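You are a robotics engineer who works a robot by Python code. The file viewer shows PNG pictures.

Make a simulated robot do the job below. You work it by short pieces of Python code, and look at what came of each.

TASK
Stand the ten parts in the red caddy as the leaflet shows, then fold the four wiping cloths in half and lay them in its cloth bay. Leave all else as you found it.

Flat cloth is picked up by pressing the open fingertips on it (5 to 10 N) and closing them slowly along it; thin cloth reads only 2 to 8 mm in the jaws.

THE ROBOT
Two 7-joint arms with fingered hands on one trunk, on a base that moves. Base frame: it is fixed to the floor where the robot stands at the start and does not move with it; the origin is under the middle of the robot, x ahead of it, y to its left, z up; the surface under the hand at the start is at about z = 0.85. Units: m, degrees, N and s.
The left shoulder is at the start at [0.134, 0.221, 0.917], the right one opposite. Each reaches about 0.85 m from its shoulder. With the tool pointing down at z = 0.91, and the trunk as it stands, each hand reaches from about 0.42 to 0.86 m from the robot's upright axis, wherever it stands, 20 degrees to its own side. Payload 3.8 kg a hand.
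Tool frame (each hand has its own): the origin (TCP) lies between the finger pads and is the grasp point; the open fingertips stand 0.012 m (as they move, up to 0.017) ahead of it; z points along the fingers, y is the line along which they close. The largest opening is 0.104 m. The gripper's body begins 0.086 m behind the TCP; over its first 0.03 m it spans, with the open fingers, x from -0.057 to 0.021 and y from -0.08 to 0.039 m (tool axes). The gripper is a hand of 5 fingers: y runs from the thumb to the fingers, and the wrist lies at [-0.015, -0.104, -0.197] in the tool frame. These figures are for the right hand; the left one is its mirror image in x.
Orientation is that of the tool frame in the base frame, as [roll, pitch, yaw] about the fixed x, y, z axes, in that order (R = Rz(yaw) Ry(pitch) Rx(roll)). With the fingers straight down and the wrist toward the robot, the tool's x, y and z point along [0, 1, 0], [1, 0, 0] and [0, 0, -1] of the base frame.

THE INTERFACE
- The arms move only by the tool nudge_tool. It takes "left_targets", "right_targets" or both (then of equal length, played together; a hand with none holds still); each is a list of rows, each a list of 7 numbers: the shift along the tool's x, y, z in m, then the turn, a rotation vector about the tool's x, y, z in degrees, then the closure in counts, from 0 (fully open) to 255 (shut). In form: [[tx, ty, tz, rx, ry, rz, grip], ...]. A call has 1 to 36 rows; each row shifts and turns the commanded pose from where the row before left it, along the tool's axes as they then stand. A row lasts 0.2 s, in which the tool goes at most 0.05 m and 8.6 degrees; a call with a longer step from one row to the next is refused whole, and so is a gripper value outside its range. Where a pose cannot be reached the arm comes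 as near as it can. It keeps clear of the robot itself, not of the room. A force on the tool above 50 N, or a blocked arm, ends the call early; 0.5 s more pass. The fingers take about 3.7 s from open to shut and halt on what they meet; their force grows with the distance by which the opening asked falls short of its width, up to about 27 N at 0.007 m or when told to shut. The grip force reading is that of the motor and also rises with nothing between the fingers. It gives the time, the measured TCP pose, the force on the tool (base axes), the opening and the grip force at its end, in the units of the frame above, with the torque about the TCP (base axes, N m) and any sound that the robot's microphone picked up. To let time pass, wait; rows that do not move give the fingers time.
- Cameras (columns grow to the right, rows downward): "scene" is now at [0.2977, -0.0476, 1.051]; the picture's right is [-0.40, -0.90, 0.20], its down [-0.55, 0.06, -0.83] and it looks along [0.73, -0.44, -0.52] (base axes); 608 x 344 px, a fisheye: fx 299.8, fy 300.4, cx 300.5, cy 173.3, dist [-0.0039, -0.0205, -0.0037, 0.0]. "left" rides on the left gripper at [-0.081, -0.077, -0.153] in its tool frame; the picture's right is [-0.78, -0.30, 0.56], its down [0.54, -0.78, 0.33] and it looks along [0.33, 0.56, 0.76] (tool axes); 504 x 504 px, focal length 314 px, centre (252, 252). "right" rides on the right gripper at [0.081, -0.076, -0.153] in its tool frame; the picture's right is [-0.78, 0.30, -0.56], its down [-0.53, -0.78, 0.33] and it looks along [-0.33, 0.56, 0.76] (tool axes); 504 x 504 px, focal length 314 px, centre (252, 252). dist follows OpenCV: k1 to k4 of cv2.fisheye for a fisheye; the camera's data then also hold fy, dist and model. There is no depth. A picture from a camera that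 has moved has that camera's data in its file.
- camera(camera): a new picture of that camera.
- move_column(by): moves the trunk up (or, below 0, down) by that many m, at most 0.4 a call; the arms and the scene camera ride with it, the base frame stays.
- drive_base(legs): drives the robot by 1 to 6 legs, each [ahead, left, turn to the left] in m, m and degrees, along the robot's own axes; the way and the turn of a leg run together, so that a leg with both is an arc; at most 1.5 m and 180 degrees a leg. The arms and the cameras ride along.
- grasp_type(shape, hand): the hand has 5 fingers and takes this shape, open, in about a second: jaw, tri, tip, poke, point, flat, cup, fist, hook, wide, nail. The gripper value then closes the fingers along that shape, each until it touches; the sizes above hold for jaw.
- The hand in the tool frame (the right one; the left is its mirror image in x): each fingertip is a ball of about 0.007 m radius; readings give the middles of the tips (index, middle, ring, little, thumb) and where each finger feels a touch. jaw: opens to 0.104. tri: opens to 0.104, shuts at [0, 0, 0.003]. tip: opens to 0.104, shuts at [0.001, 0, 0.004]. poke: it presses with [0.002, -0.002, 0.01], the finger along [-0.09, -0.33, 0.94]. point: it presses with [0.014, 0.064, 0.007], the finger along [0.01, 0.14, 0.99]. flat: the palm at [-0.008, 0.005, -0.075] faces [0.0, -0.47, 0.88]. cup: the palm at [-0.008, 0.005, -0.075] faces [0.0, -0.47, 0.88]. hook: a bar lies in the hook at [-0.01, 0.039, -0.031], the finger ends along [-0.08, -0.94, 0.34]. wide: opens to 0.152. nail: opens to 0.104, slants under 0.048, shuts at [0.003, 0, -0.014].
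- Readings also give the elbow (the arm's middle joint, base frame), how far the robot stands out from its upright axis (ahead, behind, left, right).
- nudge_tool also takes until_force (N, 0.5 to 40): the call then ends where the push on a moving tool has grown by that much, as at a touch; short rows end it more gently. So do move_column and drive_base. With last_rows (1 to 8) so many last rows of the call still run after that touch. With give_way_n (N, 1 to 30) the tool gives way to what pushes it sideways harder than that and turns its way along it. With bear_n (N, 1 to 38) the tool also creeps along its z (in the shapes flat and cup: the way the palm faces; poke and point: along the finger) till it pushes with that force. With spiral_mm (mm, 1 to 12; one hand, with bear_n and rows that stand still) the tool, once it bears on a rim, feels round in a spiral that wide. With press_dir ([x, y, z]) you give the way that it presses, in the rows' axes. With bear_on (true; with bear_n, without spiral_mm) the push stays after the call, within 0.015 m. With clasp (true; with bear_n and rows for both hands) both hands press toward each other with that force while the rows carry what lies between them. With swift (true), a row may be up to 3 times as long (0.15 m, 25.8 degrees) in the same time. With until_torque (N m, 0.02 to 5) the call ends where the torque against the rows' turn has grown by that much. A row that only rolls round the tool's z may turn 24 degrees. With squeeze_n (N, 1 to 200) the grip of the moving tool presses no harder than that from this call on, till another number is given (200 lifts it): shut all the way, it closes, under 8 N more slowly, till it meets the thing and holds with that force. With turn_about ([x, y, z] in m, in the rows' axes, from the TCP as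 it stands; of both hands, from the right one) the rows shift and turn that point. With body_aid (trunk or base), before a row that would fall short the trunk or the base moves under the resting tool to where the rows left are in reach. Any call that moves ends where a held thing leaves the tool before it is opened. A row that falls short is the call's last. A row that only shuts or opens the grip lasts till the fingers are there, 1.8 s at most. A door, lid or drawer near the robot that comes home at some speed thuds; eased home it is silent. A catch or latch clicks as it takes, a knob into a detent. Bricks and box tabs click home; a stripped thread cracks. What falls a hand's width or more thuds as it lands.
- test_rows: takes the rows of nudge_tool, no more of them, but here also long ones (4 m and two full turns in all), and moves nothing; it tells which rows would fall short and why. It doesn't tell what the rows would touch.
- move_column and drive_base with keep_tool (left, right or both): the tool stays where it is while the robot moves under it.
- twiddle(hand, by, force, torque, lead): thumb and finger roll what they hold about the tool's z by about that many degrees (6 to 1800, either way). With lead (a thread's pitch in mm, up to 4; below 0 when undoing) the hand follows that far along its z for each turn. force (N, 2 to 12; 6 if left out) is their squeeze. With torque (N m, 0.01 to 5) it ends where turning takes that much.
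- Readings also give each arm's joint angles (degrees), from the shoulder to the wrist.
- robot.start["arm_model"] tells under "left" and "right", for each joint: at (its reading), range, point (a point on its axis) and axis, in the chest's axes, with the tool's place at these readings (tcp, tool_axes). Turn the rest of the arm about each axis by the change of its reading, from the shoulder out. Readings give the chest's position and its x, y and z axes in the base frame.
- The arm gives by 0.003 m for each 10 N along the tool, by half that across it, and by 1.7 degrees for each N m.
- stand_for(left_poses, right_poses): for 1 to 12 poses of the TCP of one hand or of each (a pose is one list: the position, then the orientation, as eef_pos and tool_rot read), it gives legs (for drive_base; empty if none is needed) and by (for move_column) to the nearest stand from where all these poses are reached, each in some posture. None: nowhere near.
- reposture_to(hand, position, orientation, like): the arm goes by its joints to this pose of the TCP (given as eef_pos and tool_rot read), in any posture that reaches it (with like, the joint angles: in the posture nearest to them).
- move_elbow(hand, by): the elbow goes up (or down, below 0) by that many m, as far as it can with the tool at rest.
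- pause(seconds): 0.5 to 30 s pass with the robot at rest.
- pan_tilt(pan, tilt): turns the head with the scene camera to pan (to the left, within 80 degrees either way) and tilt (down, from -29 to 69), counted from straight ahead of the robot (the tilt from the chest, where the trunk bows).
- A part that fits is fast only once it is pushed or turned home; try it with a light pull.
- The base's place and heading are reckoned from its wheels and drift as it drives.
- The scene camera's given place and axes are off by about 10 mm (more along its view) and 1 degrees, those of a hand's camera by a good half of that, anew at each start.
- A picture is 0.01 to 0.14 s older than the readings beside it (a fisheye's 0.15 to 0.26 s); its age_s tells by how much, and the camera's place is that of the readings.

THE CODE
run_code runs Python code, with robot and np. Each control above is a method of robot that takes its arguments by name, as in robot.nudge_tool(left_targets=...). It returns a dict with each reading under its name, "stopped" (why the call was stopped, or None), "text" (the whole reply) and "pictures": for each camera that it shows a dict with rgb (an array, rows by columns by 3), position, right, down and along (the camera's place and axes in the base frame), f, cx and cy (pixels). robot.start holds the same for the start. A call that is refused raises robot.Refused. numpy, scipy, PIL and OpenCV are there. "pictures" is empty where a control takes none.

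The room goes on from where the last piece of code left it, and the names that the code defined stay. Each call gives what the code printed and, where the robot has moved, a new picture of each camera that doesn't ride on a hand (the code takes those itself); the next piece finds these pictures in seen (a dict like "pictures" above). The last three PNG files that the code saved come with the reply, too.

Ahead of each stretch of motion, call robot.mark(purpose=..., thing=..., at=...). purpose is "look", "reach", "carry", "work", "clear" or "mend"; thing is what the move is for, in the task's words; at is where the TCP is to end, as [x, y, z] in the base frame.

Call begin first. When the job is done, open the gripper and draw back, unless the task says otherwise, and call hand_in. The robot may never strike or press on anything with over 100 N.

Request:
begin()

```text
The code runs in /workdir/runs/start0.
clock: 0.0
left_eef_pos: [0.5599, -0.0413, 1.0163]
left_tool_rot: [179.8, 0.0, 89.9]
left_ft_force: [0.0, 0.0, 0.0]
left_torque: [0.0, 0.0, 0.0]
left_gripper_width: 0.1036
left_gripper_force: 0.1
left_shape: jaw
left_fingertips: [[-0.0063, 0.0582, 0.0032], [0.011, 0.0582, 0.0043], [0.0283, 0.0598, 0.0001], [0.0425, 0.0579, -0.0191], [0.0004, -0.0584, 0.0025]]
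left_joint angles: [152.4, 14.7, -81.7, 83.8, -91.9, 97.8, -111.2]
left_elbow: [0.3661, 0.2672, 1.091]
right_eef_pos: [0.3461, -0.4873, 0.9736]
right_tool_rot: [179.9, 0.0, 89.6]
right_ft_force: [0.0, 0.0, 0.0]
right_torque: [0.0, 0.0, 0.0]
right_gripper_width: 0.1036
right_gripper_force: 0.1
right_shape: jaw
right_fingertips: [[0.0062, 0.0593, 0.0034], [-0.0113, 0.0592, 0.004], [-0.0283, 0.0588, 0.0008], [-0.043, 0.057, -0.0187], [0.0001, -0.0587, 0.0021]]
right_joint angles: [-49.5, 66.7, 129.9, 112.9, 105.6, -103.5, 4.8]
right_elbow: [0.0379, -0.4978, 0.912]
trunk travel left (down, up): [-0.035, 0.421]
robot x, y, heading: [-0.0019, 0.0028, 0.1]
stands out: [0.64, 0.32, 0.33, 0.56]
chest position: [0.099, -0.0001, 0.9343]
chest axes: [[0.8963, 0.0001, -0.4435], [0.0, 1.0, 0.0001], [0.4435, -0.0001, 0.8963]]
head pan, tilt: [-26.2, 8.2]
at 0 s; pictures: scene
```

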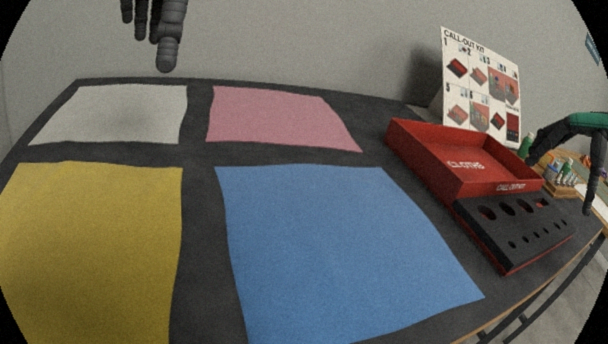

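```python
import os
from PIL import Image
print(robot.start.keys())
print(robot.start['text'])
print(robot.start['arm_model'])
def save(p,name,s=1):
    im=Image.fromarray(p['rgb'])
    if s!=1: im=im.resize((int(im.width*s),int(im.height*s)),Image.LANCZOS)
    im.save(name)
P={}
for c in ['scene','left','right']:
    r=robot.camera(camera=c)
    p=r['pictures'][c]; P[c]=p
    print({k:v for k,v in p.items() if k!='rgb'})
    save(p,c+'.png',2 if c!='scene' else 2.5)
```

```text
dict_keys(['stopped', 'text', 'clock', 'left_eef_pos', 'left_tool_rot', 'left_ft_force', 'left_torque', 'left_gripper_width', 'left_gripper_force', 'left_shape', 'left_fingertips', 'left_joint angles', 'left_elbow', 'right_eef_pos', 'right_tool_rot', 'right_ft_force', 'right_torque', 'right_gripper_width', 'right_gripper_force', 'right_shape', 'right_fingertips', 'right_joint angles', 'right_elbow', 'trunk travel left (down, up)', 'robot x, y, heading', 'stands out', 'chest position', 'chest axes', 'head pan, tilt', 'pictures', 'arm_model'])
clock: 0.0
left_eef_pos: [0.5599, -0.0413, 1.0163]
left_tool_rot: [179.8, 0.0, 89.9]
left_ft_force: [0.0, 0.0, 0.0]
left_torque: [0.0, 0.0, 0.0]
left_gripper_width: 0.1036
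left_gripper_force: 0.1
left_shape: jaw
left_fingertips: [[-0.0063, 0.0582, 0.0032], [0.011, 0.0582, 0.0043], [0.0283, 0.0598, 0.0001], [0.0425, 0.0579, -0.0191], [0.0004, -0.0584, 0.0025]]
left_joint angles: [152.4, 14.7, -81.7, 83.8, -91.9, 97.8, -111.2]
left_elbow: [0.3661, 0.2672, 1.091]
right_eef_pos: [0.3461, -0.4873, 0.9736]
right_tool_rot: [179.9, 0.0, 89.6]
right_ft_force: [0.0, 0.0, 0.0]
right_torque: [0.0, 0.0, 0.0]
right_gripper_width: 0.1036
right_gripper_force: 0.1
right_shape: jaw
right_fingertips: [[0.0062, 0.0593, 0.0034], [-0.0113, 0.0592, 0.004], [-0.0283, 0.0588, 0.0008], [-0.043, 0.057, -0.0187], [0.0001, -0.0587, 0.0021]]
right_joint angles: [-49.5, 66.7, 129.9, 112.9, 105.6, -103.5, 4.8]
right_elbow: [0.0379, -0.4978, 0.912]
trunk travel left (down, up): [-0.035, 0.421]
robot x, y, heading: [-0.0019, 0.0028, 0.1]
stands out: [0.64, 0.32, 0.33, 0.56]
chest position: [0.099, -0.0001, 0.9343]
chest axes: [[0.8963, 0.0001, -0.4435], [0.0, 1.0, 0.0001], [0.4435, -0.0001, 0.8963]]
head pan, tilt: [-26.2, 8.2]
{'left': {'at': [152.41, 14.66, -81.69, 83.81, -91.92, 97.79, -111.16], 'range': [[-66.0, 170.0], [-23.0, 147.0], [-147.0, 147.0], [2.0, 144.0], [-164.0, 164.0], [-115.0, 115.0], [-172.0, 172.0]], 'point': [[0.0396, 0.1522, 0.0001], [0.0396, 0.2212, 0.0001], [0.0788, 0.2434, 0.0752], [0.17, 0.2668, 0.2591], [0.187, 0.1803, 0.3232], [0.1951, -0.0258, 0.4079], [0.2443, -0.0259, 0.3834]], 'axis': [[-0.0001, -1.0, 0.0001], [-0.8864, 0.0001, 0.4629], [-0.4478, -0.2532, -0.8575], [0.894, -0.1399, -0.4256], [-0.0361, 0.9244, -0.3797], [0.4164, 0.3594, 0.8352], [-0.8952, 0.0015, 0.4456]], 'slides': [False, False, False, False, False, False, False], 'tcp': [0.3766, -0.0411, 0.2781], 'tool_axes': [[0.0021, 1.0, 0.0009], [0.8946, -0.0023, 0.4468], [0.4468, -0.0002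, -0.8947]]}, 'right': {'at': [-49.46, 66.66, 129.92, 112.87, 105.61, -103.49, 4.81], 'range': [[-66.0, 170.0], [-23.0, 147.0], [-147.0, 147.0], [2.0, 144.0], [-164.0, 164.0], [-115.0, 115.0], [-172.0, 172.0]], 'point': [[0.0396, -0.152, 0.0002], [0.0396, -0.221, 0.0002], [0.0132, -0.3014, -0.0224], [-0.0449, -0.4981, -0.0471], [-0.028, -0.5185, 0.0587], [0.0223, -0.5014, 0.2753], [0.0714, -0.5016, 0.2507]], 'axis': [[-0.0001, -1.0, 0.0001], [-0.6502, 0.0001, 0.7597], [-0.3011, -0.9182, -0.2575], [-0.9463, 0.2543, 0.1996], [0.2255, 0.0769, 0.9712], [0.0316, -0.9969, 0.0716], [0.8942, -0.0038, -0.4476]], 'slides': [False, False, False, False, False, False, False], 'tcp': [0.2036, -0.487, 0.1451], 'tool_axes': [[0.006, 1.0, 0.0034], [0.8956, -0.0068, 0.4448], [0.4448, 0.0004, -0.8956]]}}
{'position': array([ 0.2977, -0.0476,  1.051 ]), 'right': array([-0.3955, -0.8974,  0.1956]), 'down': array([-0.5536,  0.063 , -0.8304]), 'along': array([ 0.7329, -0.4367, -0.5217]), 'f': 299.8, 'cx': 300.5, 'cy': 173.3, 'fy': 300.4, 'dist': array([-0.0039, -0.0205, -0.0037,  0.    ]), 'model': 'fisheye', 'age_s': 0.201}
{'position': array([ 0.4828, -0.1218,  1.1676]), 'right': array([-0.2954, -0.7756, -0.5578]), 'down': array([-0.7753,  0.5358, -0.3345]), 'along': array([ 0.5584,  0.3337, -0.7596]), 'f': 314.4, 'cx': 252.0, 'cy': 252.0, 'age_s': 0.126}
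{'position': array([ 0.2706, -0.4049,  1.1261]), 'right': array([ 0.2914, -0.7783,  0.5562]), 'down': array([-0.7798, -0.5301, -0.3332]), 'along': array([ 0.5541, -0.3366, -0.7613]), 'f': 314.4, 'cx': 252.0, 'cy': 252.0, 'age_s': 0.11}
at 0 s; pictures: scene.png, left.png, right.png
```

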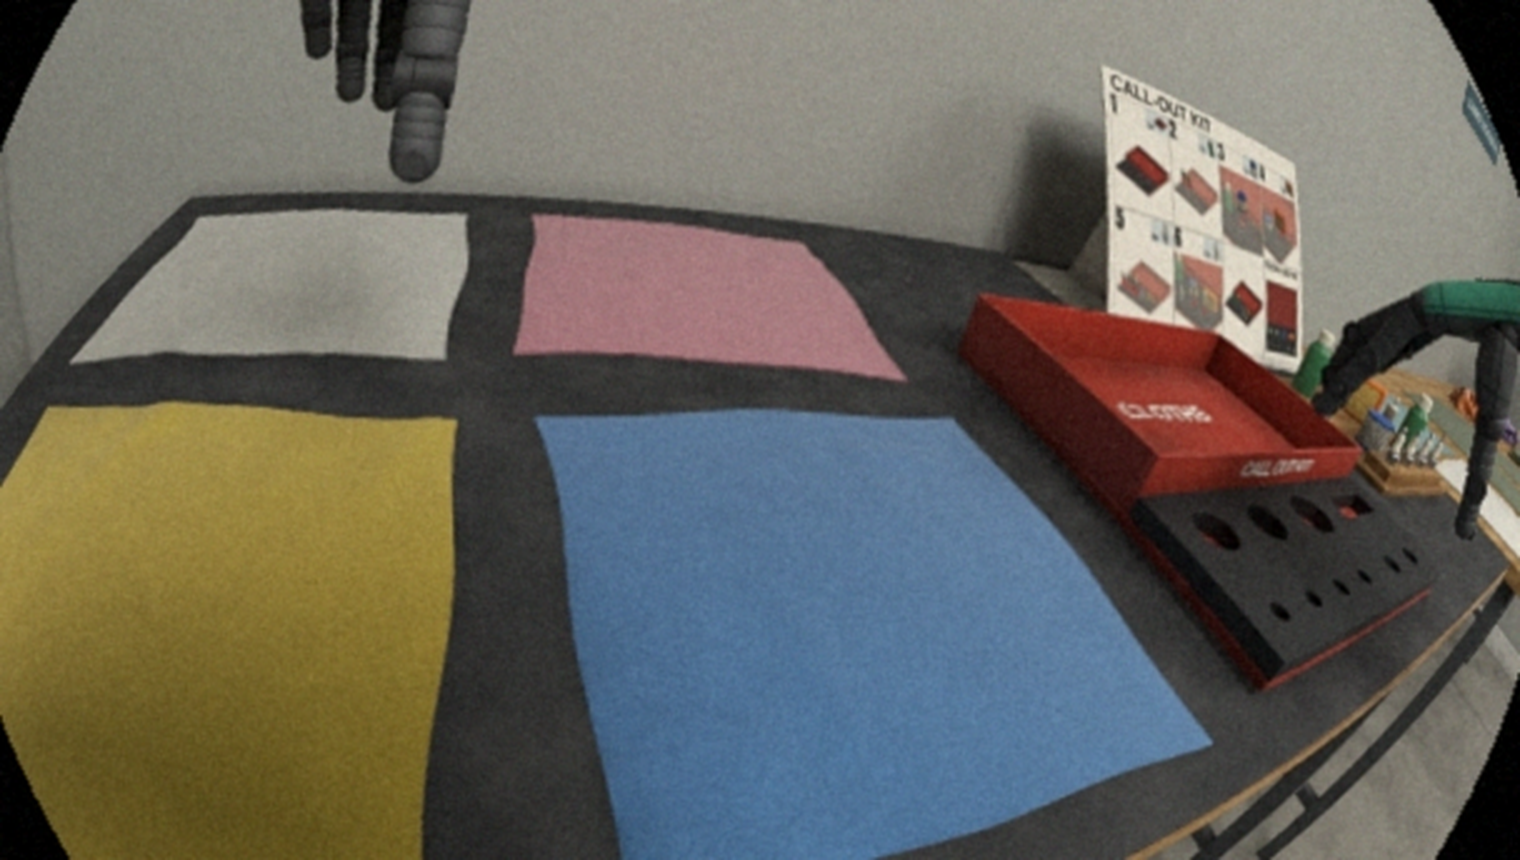

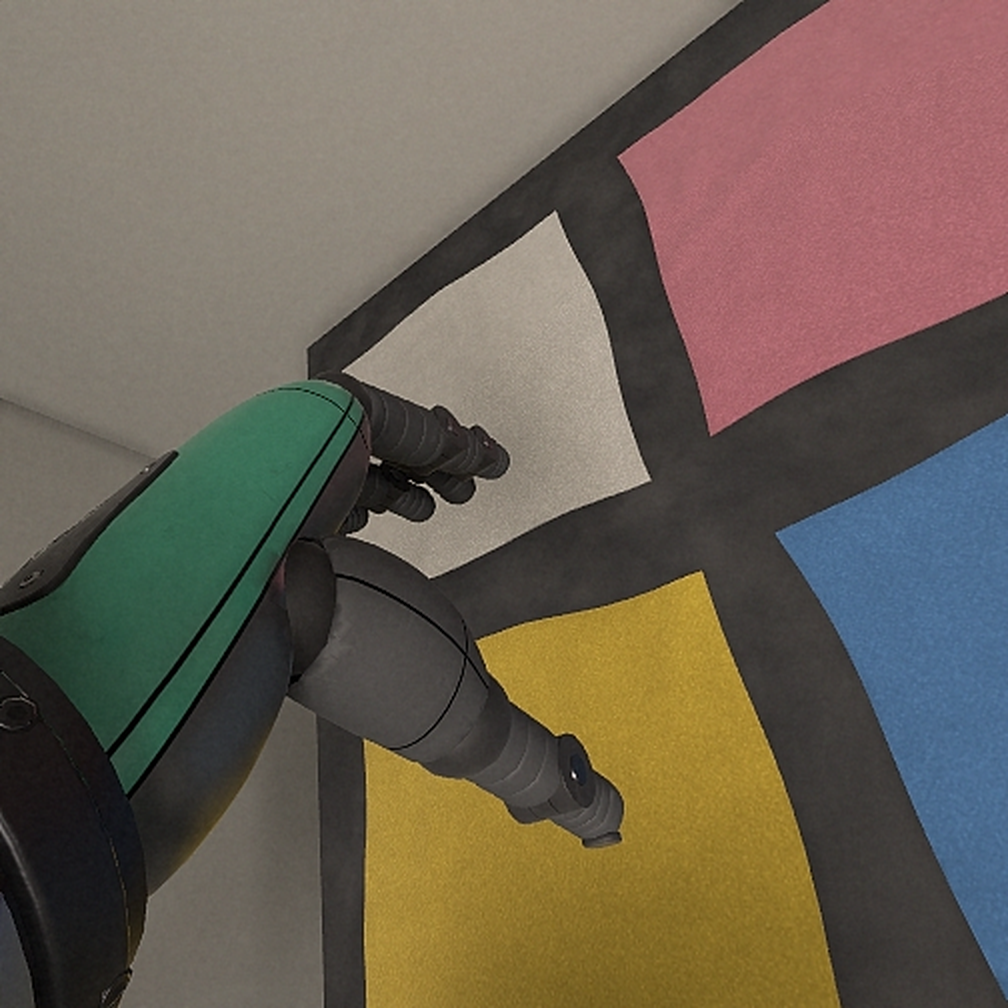

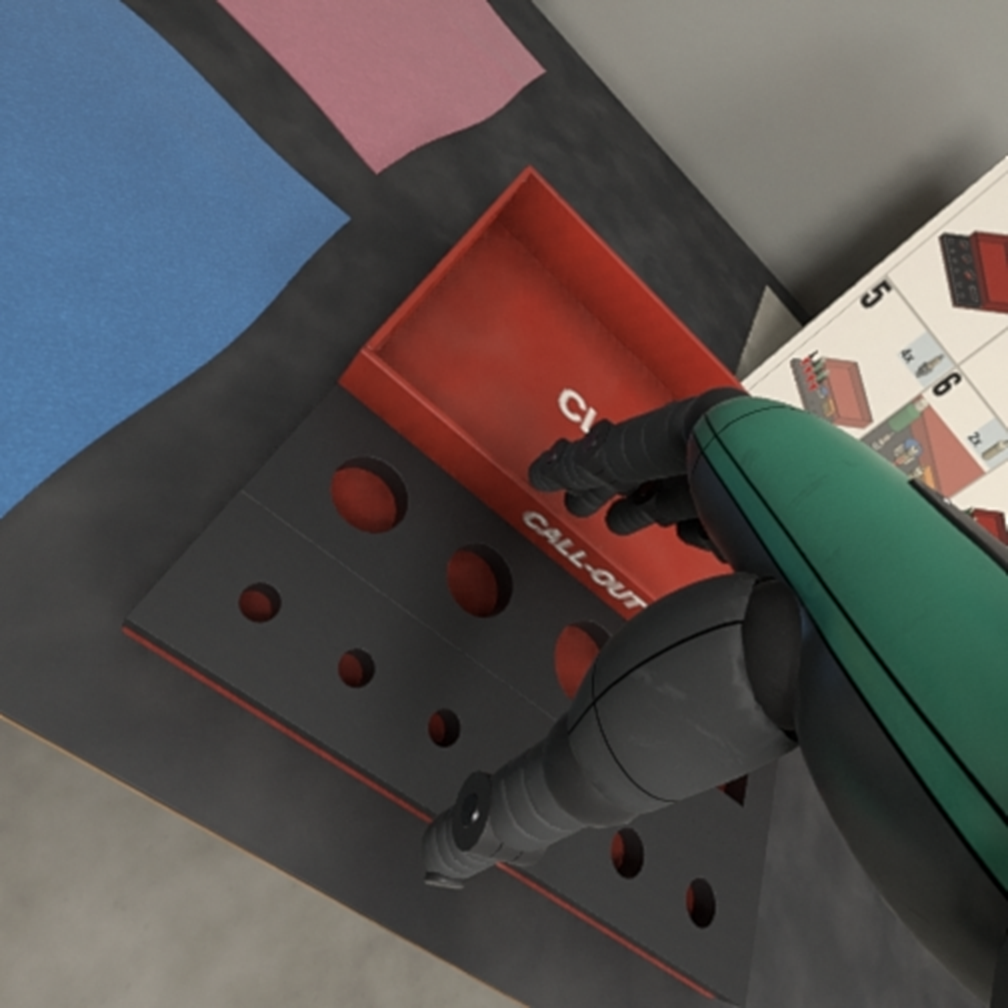

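```python
import cv2
from scipy.spatial.transform import Rotation as Rot
np.set_printoptions(precision=4,suppress=True,linewidth=160)
def ray(p,u,v):
    if p.get('model')=='fisheye':
        K=np.array([[p['f'],0,p['cx']],[0,p['fy'],p['cy']],[0,0,1]])
        x=(u-p['cx'])/p['f']; y=(v-p['cy'])/p['fy']
        td=np.hypot(x,y); th=td; k=p['dist']
        for i in range(20):
            f=th*(1+k[0]*th**2+k[1]*th**4+k[2]*th**6+k[3]*th**8)-td
            th-=f/(1+3*k[0]*th**2+5*k[1]*th**4+7*k[2]*th**6)
        d=np.array([x/td*np.sin(th),y/td*np.sin(th),np.cos(th)]) if td>1e-9 else np.array([0,0,1.])
    else:
        d=np.array([(u-p['cx'])/p['f'],(v-p['cy'])/p['f'],1.])
    w=d[0]*np.array(p['right'])+d[1]*np.array(p['down'])+d[2]*np.array(p['along'])
    return w/np.linalg.norm(w)
def hit(p,u,v,z):
    d=ray(p,u,v); o=np.array(p['position']); return o+d*(z-o[2])/d[2]
def proj(p,X):
    X=np.atleast_2d(np.array(X,float))-np.array(p['position'])
    x=X@np.array(p['right']); y=X@np.array(p['down']); z=X@np.array(p['along'])
    if p.get('model')=='fisheye':
        r=np.hypot(x,y); th=np.arctan2(r,z); k=p['dist']
        td=th*(1+k[0]*th**2+k[1]*th**4+k[2]*th**6+k[3]*th**8)
        s=td/np.maximum(r,1e-9)
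        o=np.stack([p['cx']+p['f']*x*s,p['cy']+p['fy']*y*s],-1)
    else:
        o=np.stack([p['cx']+p['f']*x/z,p['cy']+p['f']*y/z],-1)
        o[z<=0]=-1e4
    return o if len(o)>1 else o[0]
def tri(obs):
    A=np.zeros((3,3));b=np.zeros(3)
    for p,u,v in obs:
        d=ray(p,u,v);M=np.eye(3)-np.outer(d,d);A+=M;b+=M@np.array(p['position'])
    X=np.linalg.solve(A,b)
    return X,[np.round(proj(p,X)-[u,v],1) for p,u,v in obs]
def ortho(p,x0,x1,y0,y1,z,res=0.001,grid=0.05,name=None):
    # picture: up=+x, left=+y
    xs=np.arange(x1,x0,-res); ys=np.arange(y1,y0,-res)
    XX,YY=np.meshgrid(xs,ys,indexing='ij')
    uv=proj(p,np.stack([XX.ravel(),YY.ravel(),np.full(XX.size,z)],-1)).reshape(len(xs),len(ys),2).astype(np.float32)
    im=cv2.remap(p['rgb'],uv[...,0],uv[...,1],cv2.INTER_CUBIC)
    im=np.ascontiguousarray(im)
    if grid:
        for g in np.arange(np.ceil(x0/grid)*grid,x1,grid):
            r=int(round((x1-g)/res)); 
            if 0<=r<im.shape[0]: im[r,::4]=(0,255,255)
            cv2.putText(im,'%.2f'%g,(2,r-2),0,0.4,(255,255,0),1)
        for g in np.arange(np.ceil(y0/grid)*grid,y1,grid):
            c=int(round((y1-g)/res)); 
            if 0<=c<im.shape[1]: im[::4,c]=(0,255,255)
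            cv2.putText(im,'%.2f'%g,(c+2,12),0,0.4,(255,255,0),1)
    if name: Image.fromarray(im).save(name)
    return im
def cam(c):
    return robot.camera(camera=c)['pictures'][c]
def crop(p,u0,v0,u1,v1,s,name,g=1.0):
    a=p['rgb'][v0:v1,u0:u1].astype(float)/255
    a=(a**g*255).astype(np.uint8)
    Image.fromarray(a).resize(((u1-u0)*s,(v1-v0)*s),Image.BICUBIC).save(name)
ortho(P['scene'],0.1,1.0,-0.9,0.3,0.85,name='o1.png')
robot.mark(purpose='look',thing='leaflet and parts',at=[0.3461,-0.4873,0.9736])
r=robot.pan_tilt(pan=-68,tilt=8)
print(r['text'])
P['s2']=cam('scene'); save(P['s2'],'s2.png',2.5)
```

```text
clock: 1.5
left_eef_pos: [0.5599, -0.0412, 1.0163]
left_tool_rot: [179.8, 0.0, 89.9]
left_ft_force: [-0.2, 0.0, 0.0]
left_torque: [0.0, -0.03, 0.0]
left_gripper_width: 0.1036
left_gripper_force: 0.2
left_shape: jaw
left_fingertips: [[-0.0063, 0.0582, 0.0032], [0.011, 0.0582, 0.0043], [0.0283, 0.0598, 0.0001], [0.0425, 0.0579, -0.0191], [0.0004, -0.0584, 0.0025]]
left_joint angles: [152.4, 14.7, -81.7, 83.8, -91.9, 97.8, -111.2]
left_elbow: [0.3661, 0.2672, 1.091]
right_eef_pos: [0.3461, -0.4873, 0.9736]
right_tool_rot: [179.9, 0.0, 89.6]
right_ft_force: [-0.1, -0.1, 0.0]
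right_torque: [0.01, 0.0, 0.01]
right_gripper_width: 0.1036
right_gripper_force: 0.0
right_shape: jaw
right_fingertips: [[0.0062, 0.0593, 0.0034], [-0.0113, 0.0592, 0.004], [-0.0283, 0.0588, 0.0008], [-0.043, 0.057, -0.0187], [0.0001, -0.0587, 0.0021]]
right_joint angles: [-49.5, 66.7, 129.9, 112.9, 105.6, -103.5, 4.8]
right_elbow: [0.0379, -0.4978, 0.912]
trunk travel left (down, up): [-0.035, 0.421]
robot x, y, heading: [-0.0019, 0.0028, 0.1]
stands out: [0.64, 0.32, 0.33, 0.56]
chest position: [0.099, -0.0001, 0.9343]
chest axes: [[0.8963, 0.0001, -0.4435], [0.0, 1.0, 0.0001], [0.4435, -0.0001, 0.8963]]
head pan, tilt: [-68.0, 8.0]
at 1 s; pictures: scene, o1.png, s2.png
```

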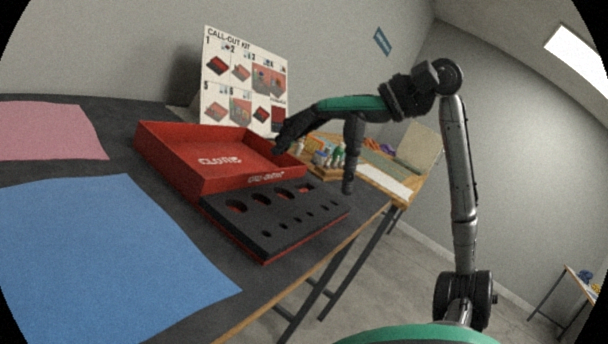

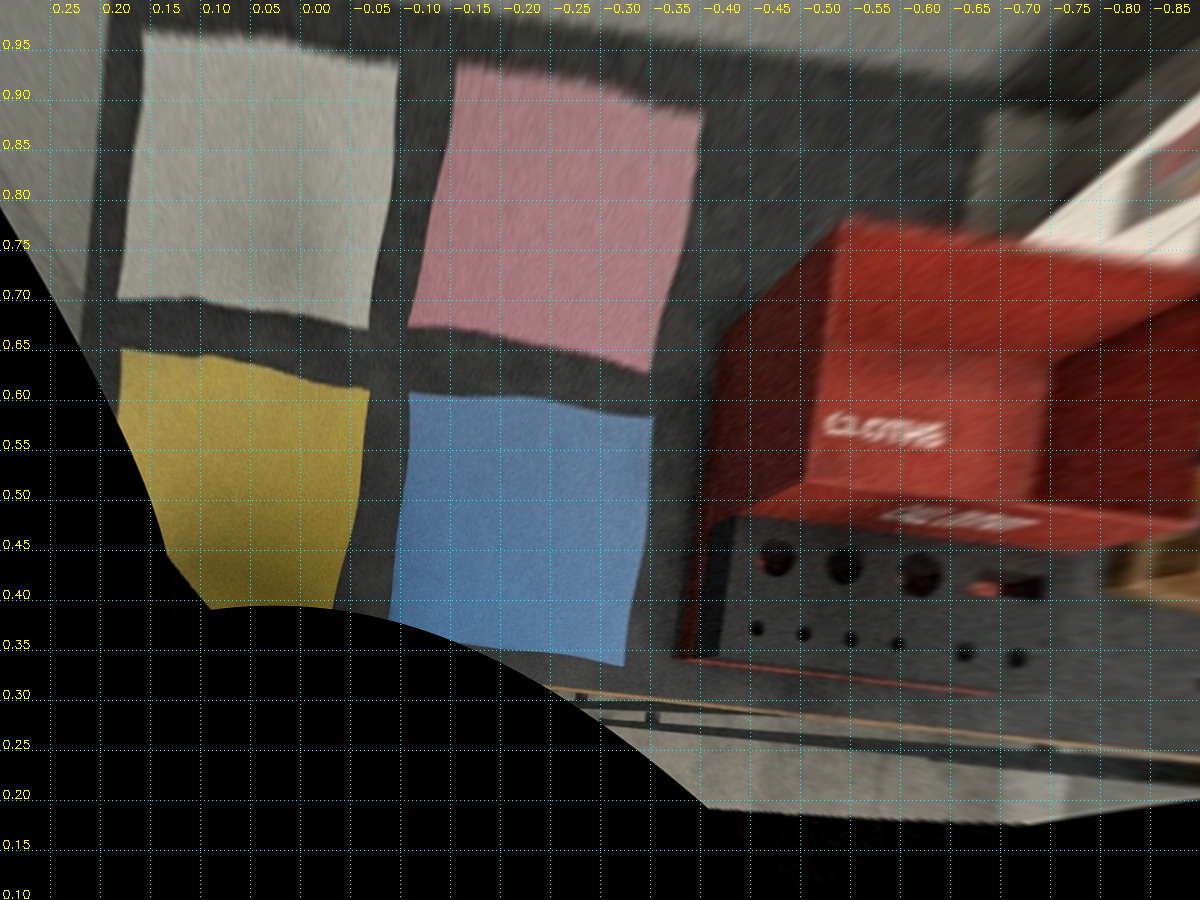

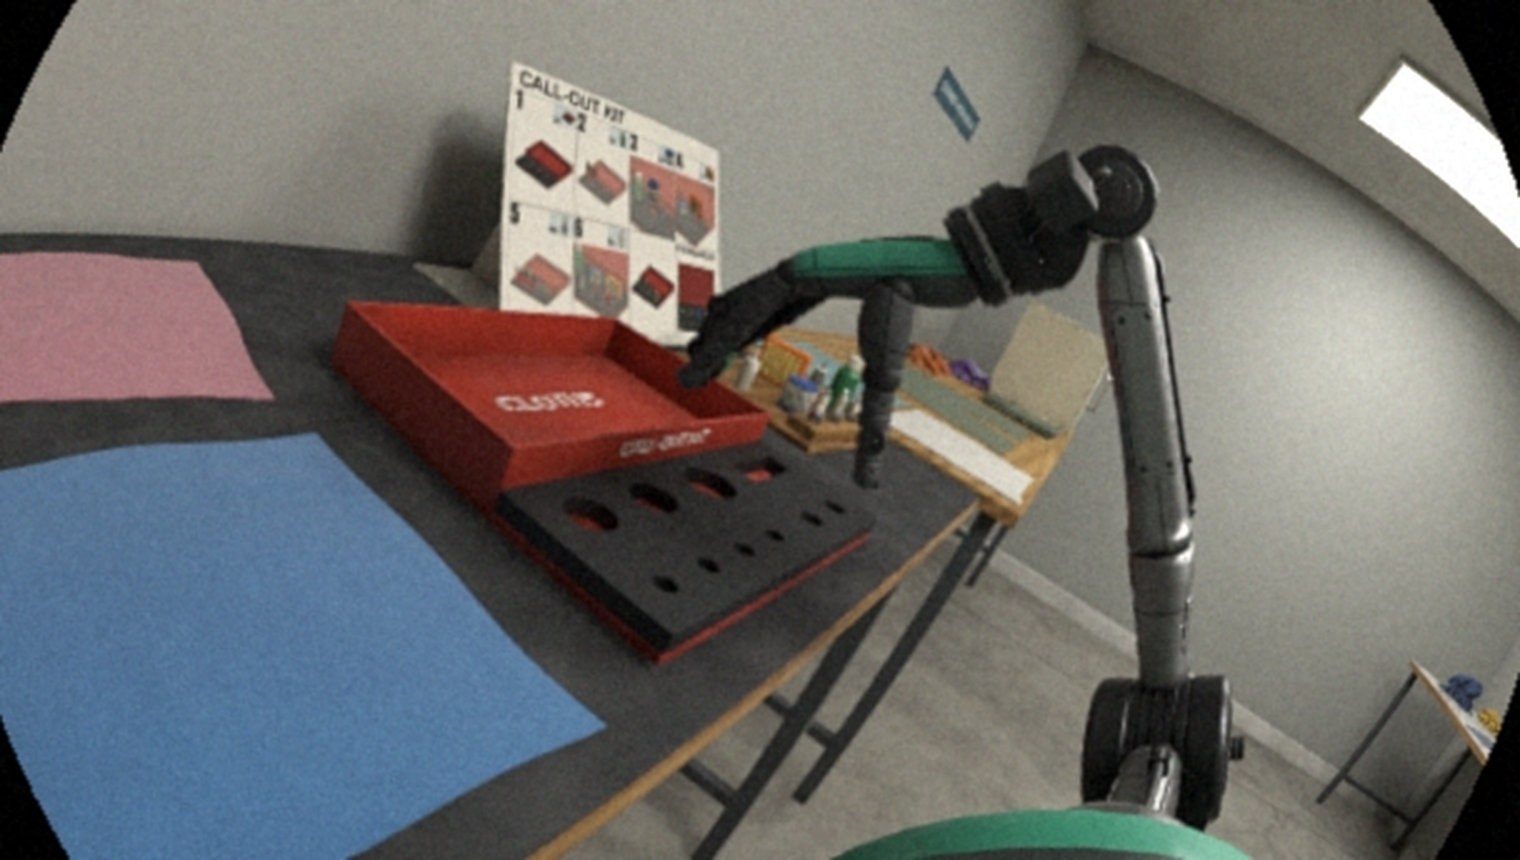

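```python
p=P['s2']
print({k:v for k,v in p.items() if k!='rgb'})
for n,(u,v),z in [('foot1',(800,800),0),('foot2',(970,585),0),('legtop',(985,520),0.8),('corner',(1010,522),0.83),('mat',(975,502),0.85),('edge',(535,855),0.85),('board',(810,450),0.85),('l2top',(885,597),0.8),('l2low',(700,858),0.1),('l2low',(700,858),0.0),('far',(1085,410),0.85)]:
    print(n,hit(p,u/2.5,v/2.5,z))
ortho(p,0.0,1.0,-1.6,-0.3,0.85,name='o2.png')
crop(p,270,110,450,230,7,'c1.png')
crop(p,190,15,300,145,8,'c2.png')
```

```text
{'position': array([ 0.2474, -0.0998,  1.0762]), 'right': array([-0.8309, -0.3748,  0.4111]), 'down': array([-0.4859,  0.1291, -0.8644]), 'along': array([ 0.2709, -0.9181, -0.2894]), 'f': 299.8, 'cx': 300.5, 'cy': 173.3, 'fy': 300.4, 'dist': array([-0.0039, -0.0205, -0.0037,  0.    ]), 'model': 'fisheye', 'age_s': 0.218}
foot1 [ 0.1767 -1.4065  0.    ]
foot2 [-0.0171 -3.2213  0.    ]
legtop [ 0.1871 -1.188   0.8   ]
corner [ 0.1581 -1.1311  0.83  ]
mat [ 0.218  -1.0457  0.85  ]
edge [ 0.3003 -0.2608  0.85  ]
board [ 0.4068 -0.8728  0.85  ]
l2top [ 0.2539 -0.7487  0.8   ]
l2low [ 0.275  -1.0015  0.1   ]
l2low [ 0.2778 -1.0939  0.    ]
far [-0.1427 -3.9927  0.85  ]
at 1 s; pictures: o2.png, c1.png, c2.png
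```

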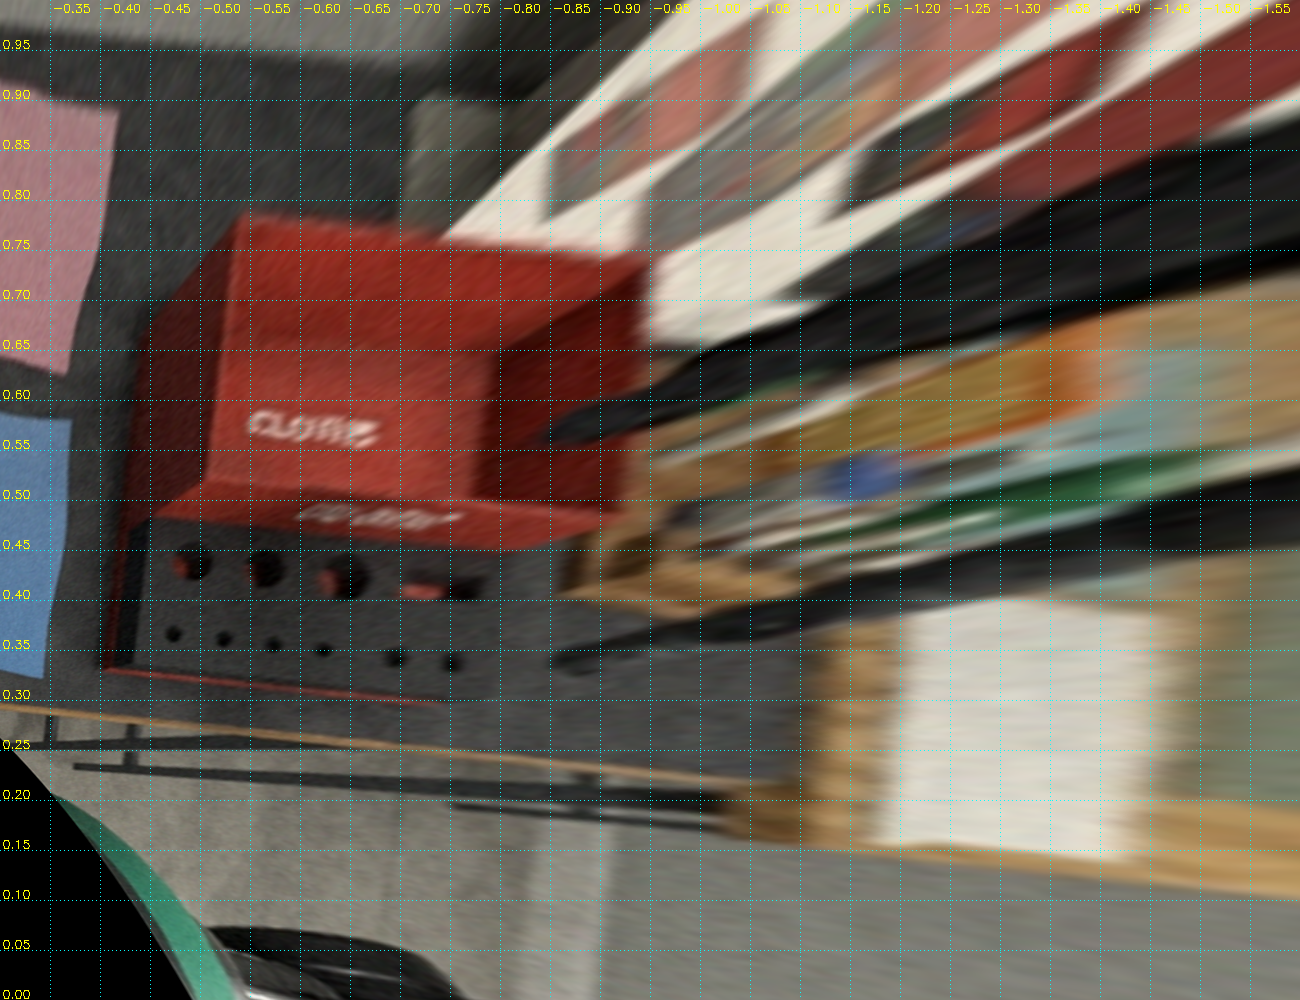

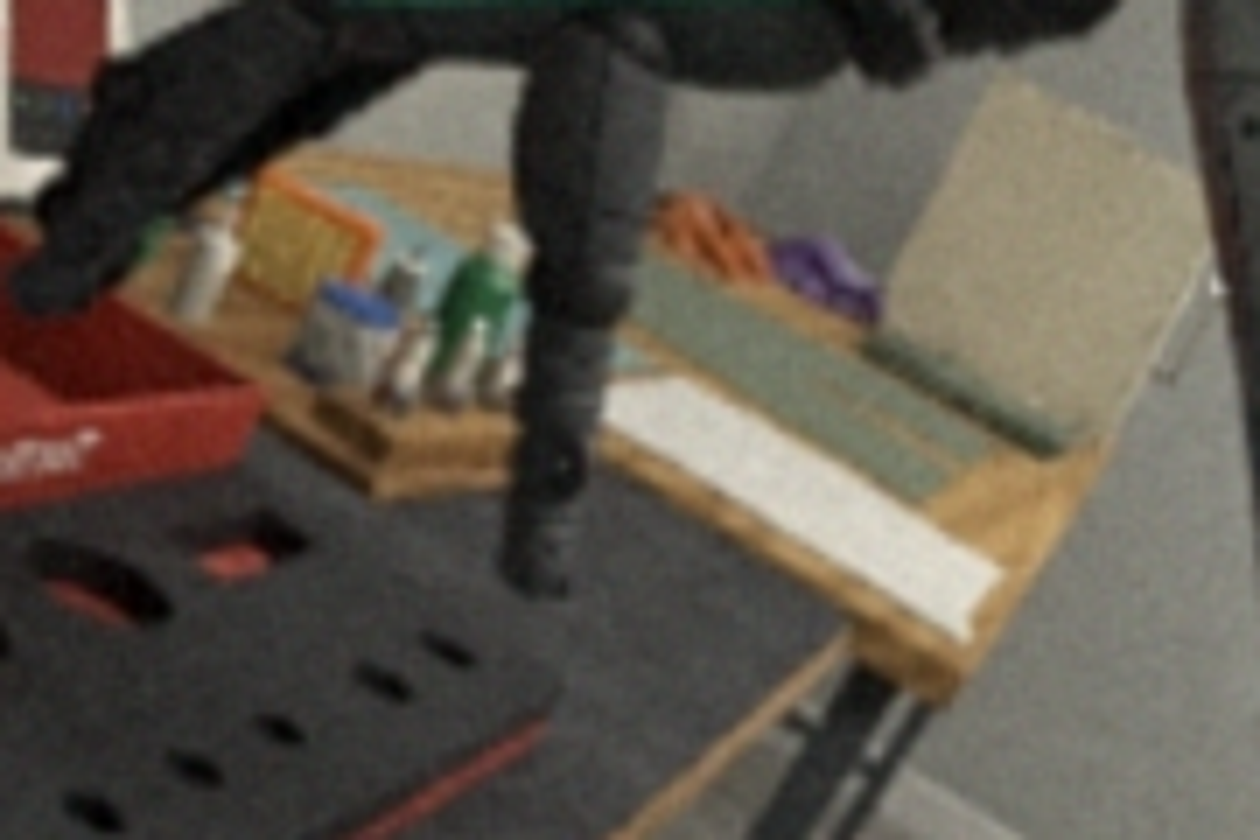

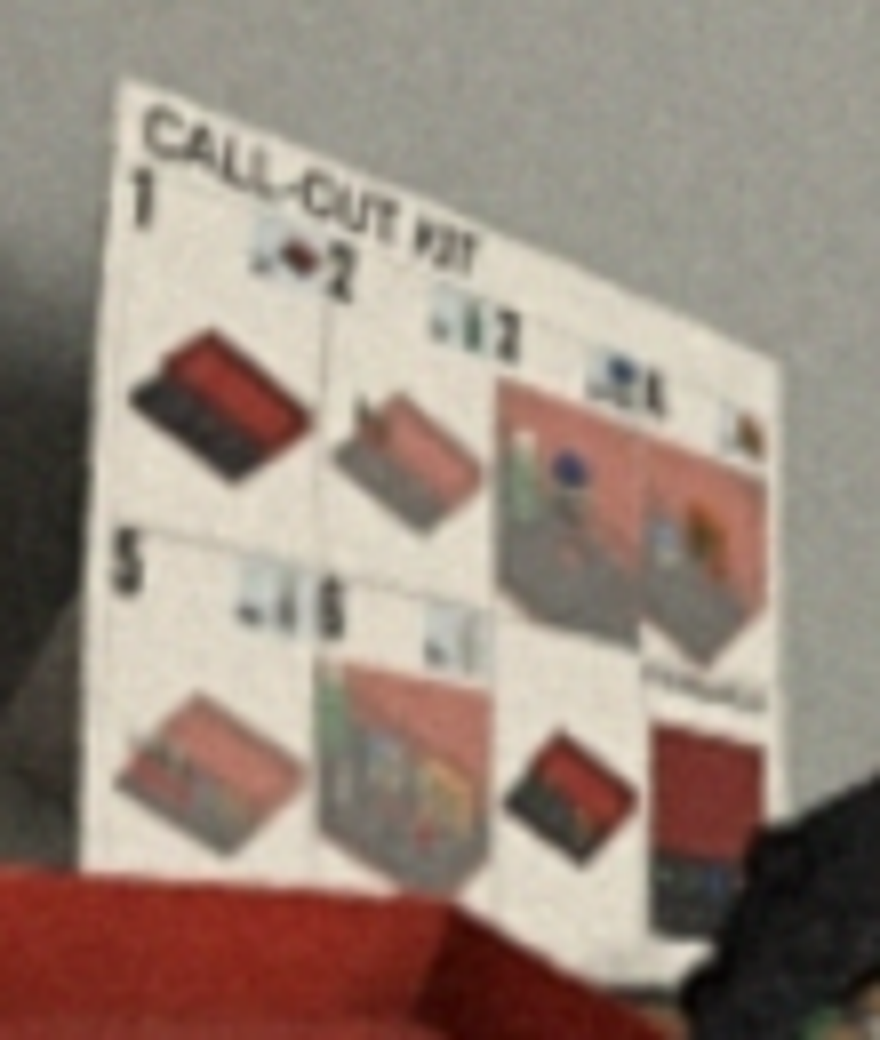

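```python
robot.mark(purpose='reach',thing='parts and red caddy',at=[0.2,-1.05,1.22])
r=robot.move_column(by=0.25)
def brief(r,keys=None):
    for k,v in r.items():
        if k in('text','pictures','arm_model'): continue
        if keys is None or any(q in k for q in keys): print(k,':',v)
brief(r,['stopped','eef','chest','trunk','joint','elbow','stands','robot'])
```

```text
stopped : None
left_eef_pos : [0.561, -0.0416, 1.2648]
left_joint angles : [123.2, 8.7, -86.8, 66.8, -98.3, 88.4, -122.2]
left_elbow : [0.2891, 0.2359, 1.3529]
right_eef_pos : [0.3469, -0.4873, 1.2226]
right_joint angles : [-10.5, 76.2, 65.0, 109.5, 85.6, -104.3, 7.3]
right_elbow : [0.0339, -0.5111, 1.1649]
trunk travel left (down, up) : [-0.285, 0.171]
robot x, y, heading : [-0.0018, 0.0028, 0.1]
stands out : [0.64, 0.32, 0.3, 0.57]
chest position : [-0.0062, -0.0004, 1.2136]
chest axes : [[0.9968, 0.0001, -0.0795], [-0.0001, 1.0, 0.0003], [0.0795, -0.0003, 0.9968]]
at 5 s; pictures: scene
```

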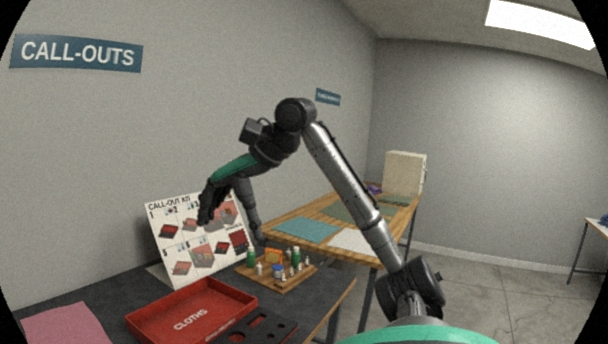

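```python
p=P['s3']=cam('scene'); print({k:v for k,v in p.items() if k!='rgb'})
ortho(p,0.1,1.0,-1.3,-0.3,0.85,name='o2.png')
crop(p,220,230,340,310,10,'c1.png')
P['r3']=cam('right'); save(P['r3'],'right.png',2)
```

```text
{'position': array([ 0.0792, -0.1001,  1.4003]), 'right': array([-0.9242, -0.3747,  0.0736]), 'down': array([-0.1307,  0.1293, -0.983 ]), 'along': array([ 0.3588, -0.9181, -0.1684]), 'f': 299.8, 'cx': 300.5, 'cy': 173.3, 'fy': 300.4, 'dist': array([-0.0039, -0.0205, -0.0037,  0.    ]), 'model': 'fisheye', 'age_s': 0.21}
at 5 s; pictures: o2.png, c1.png, right.png
```

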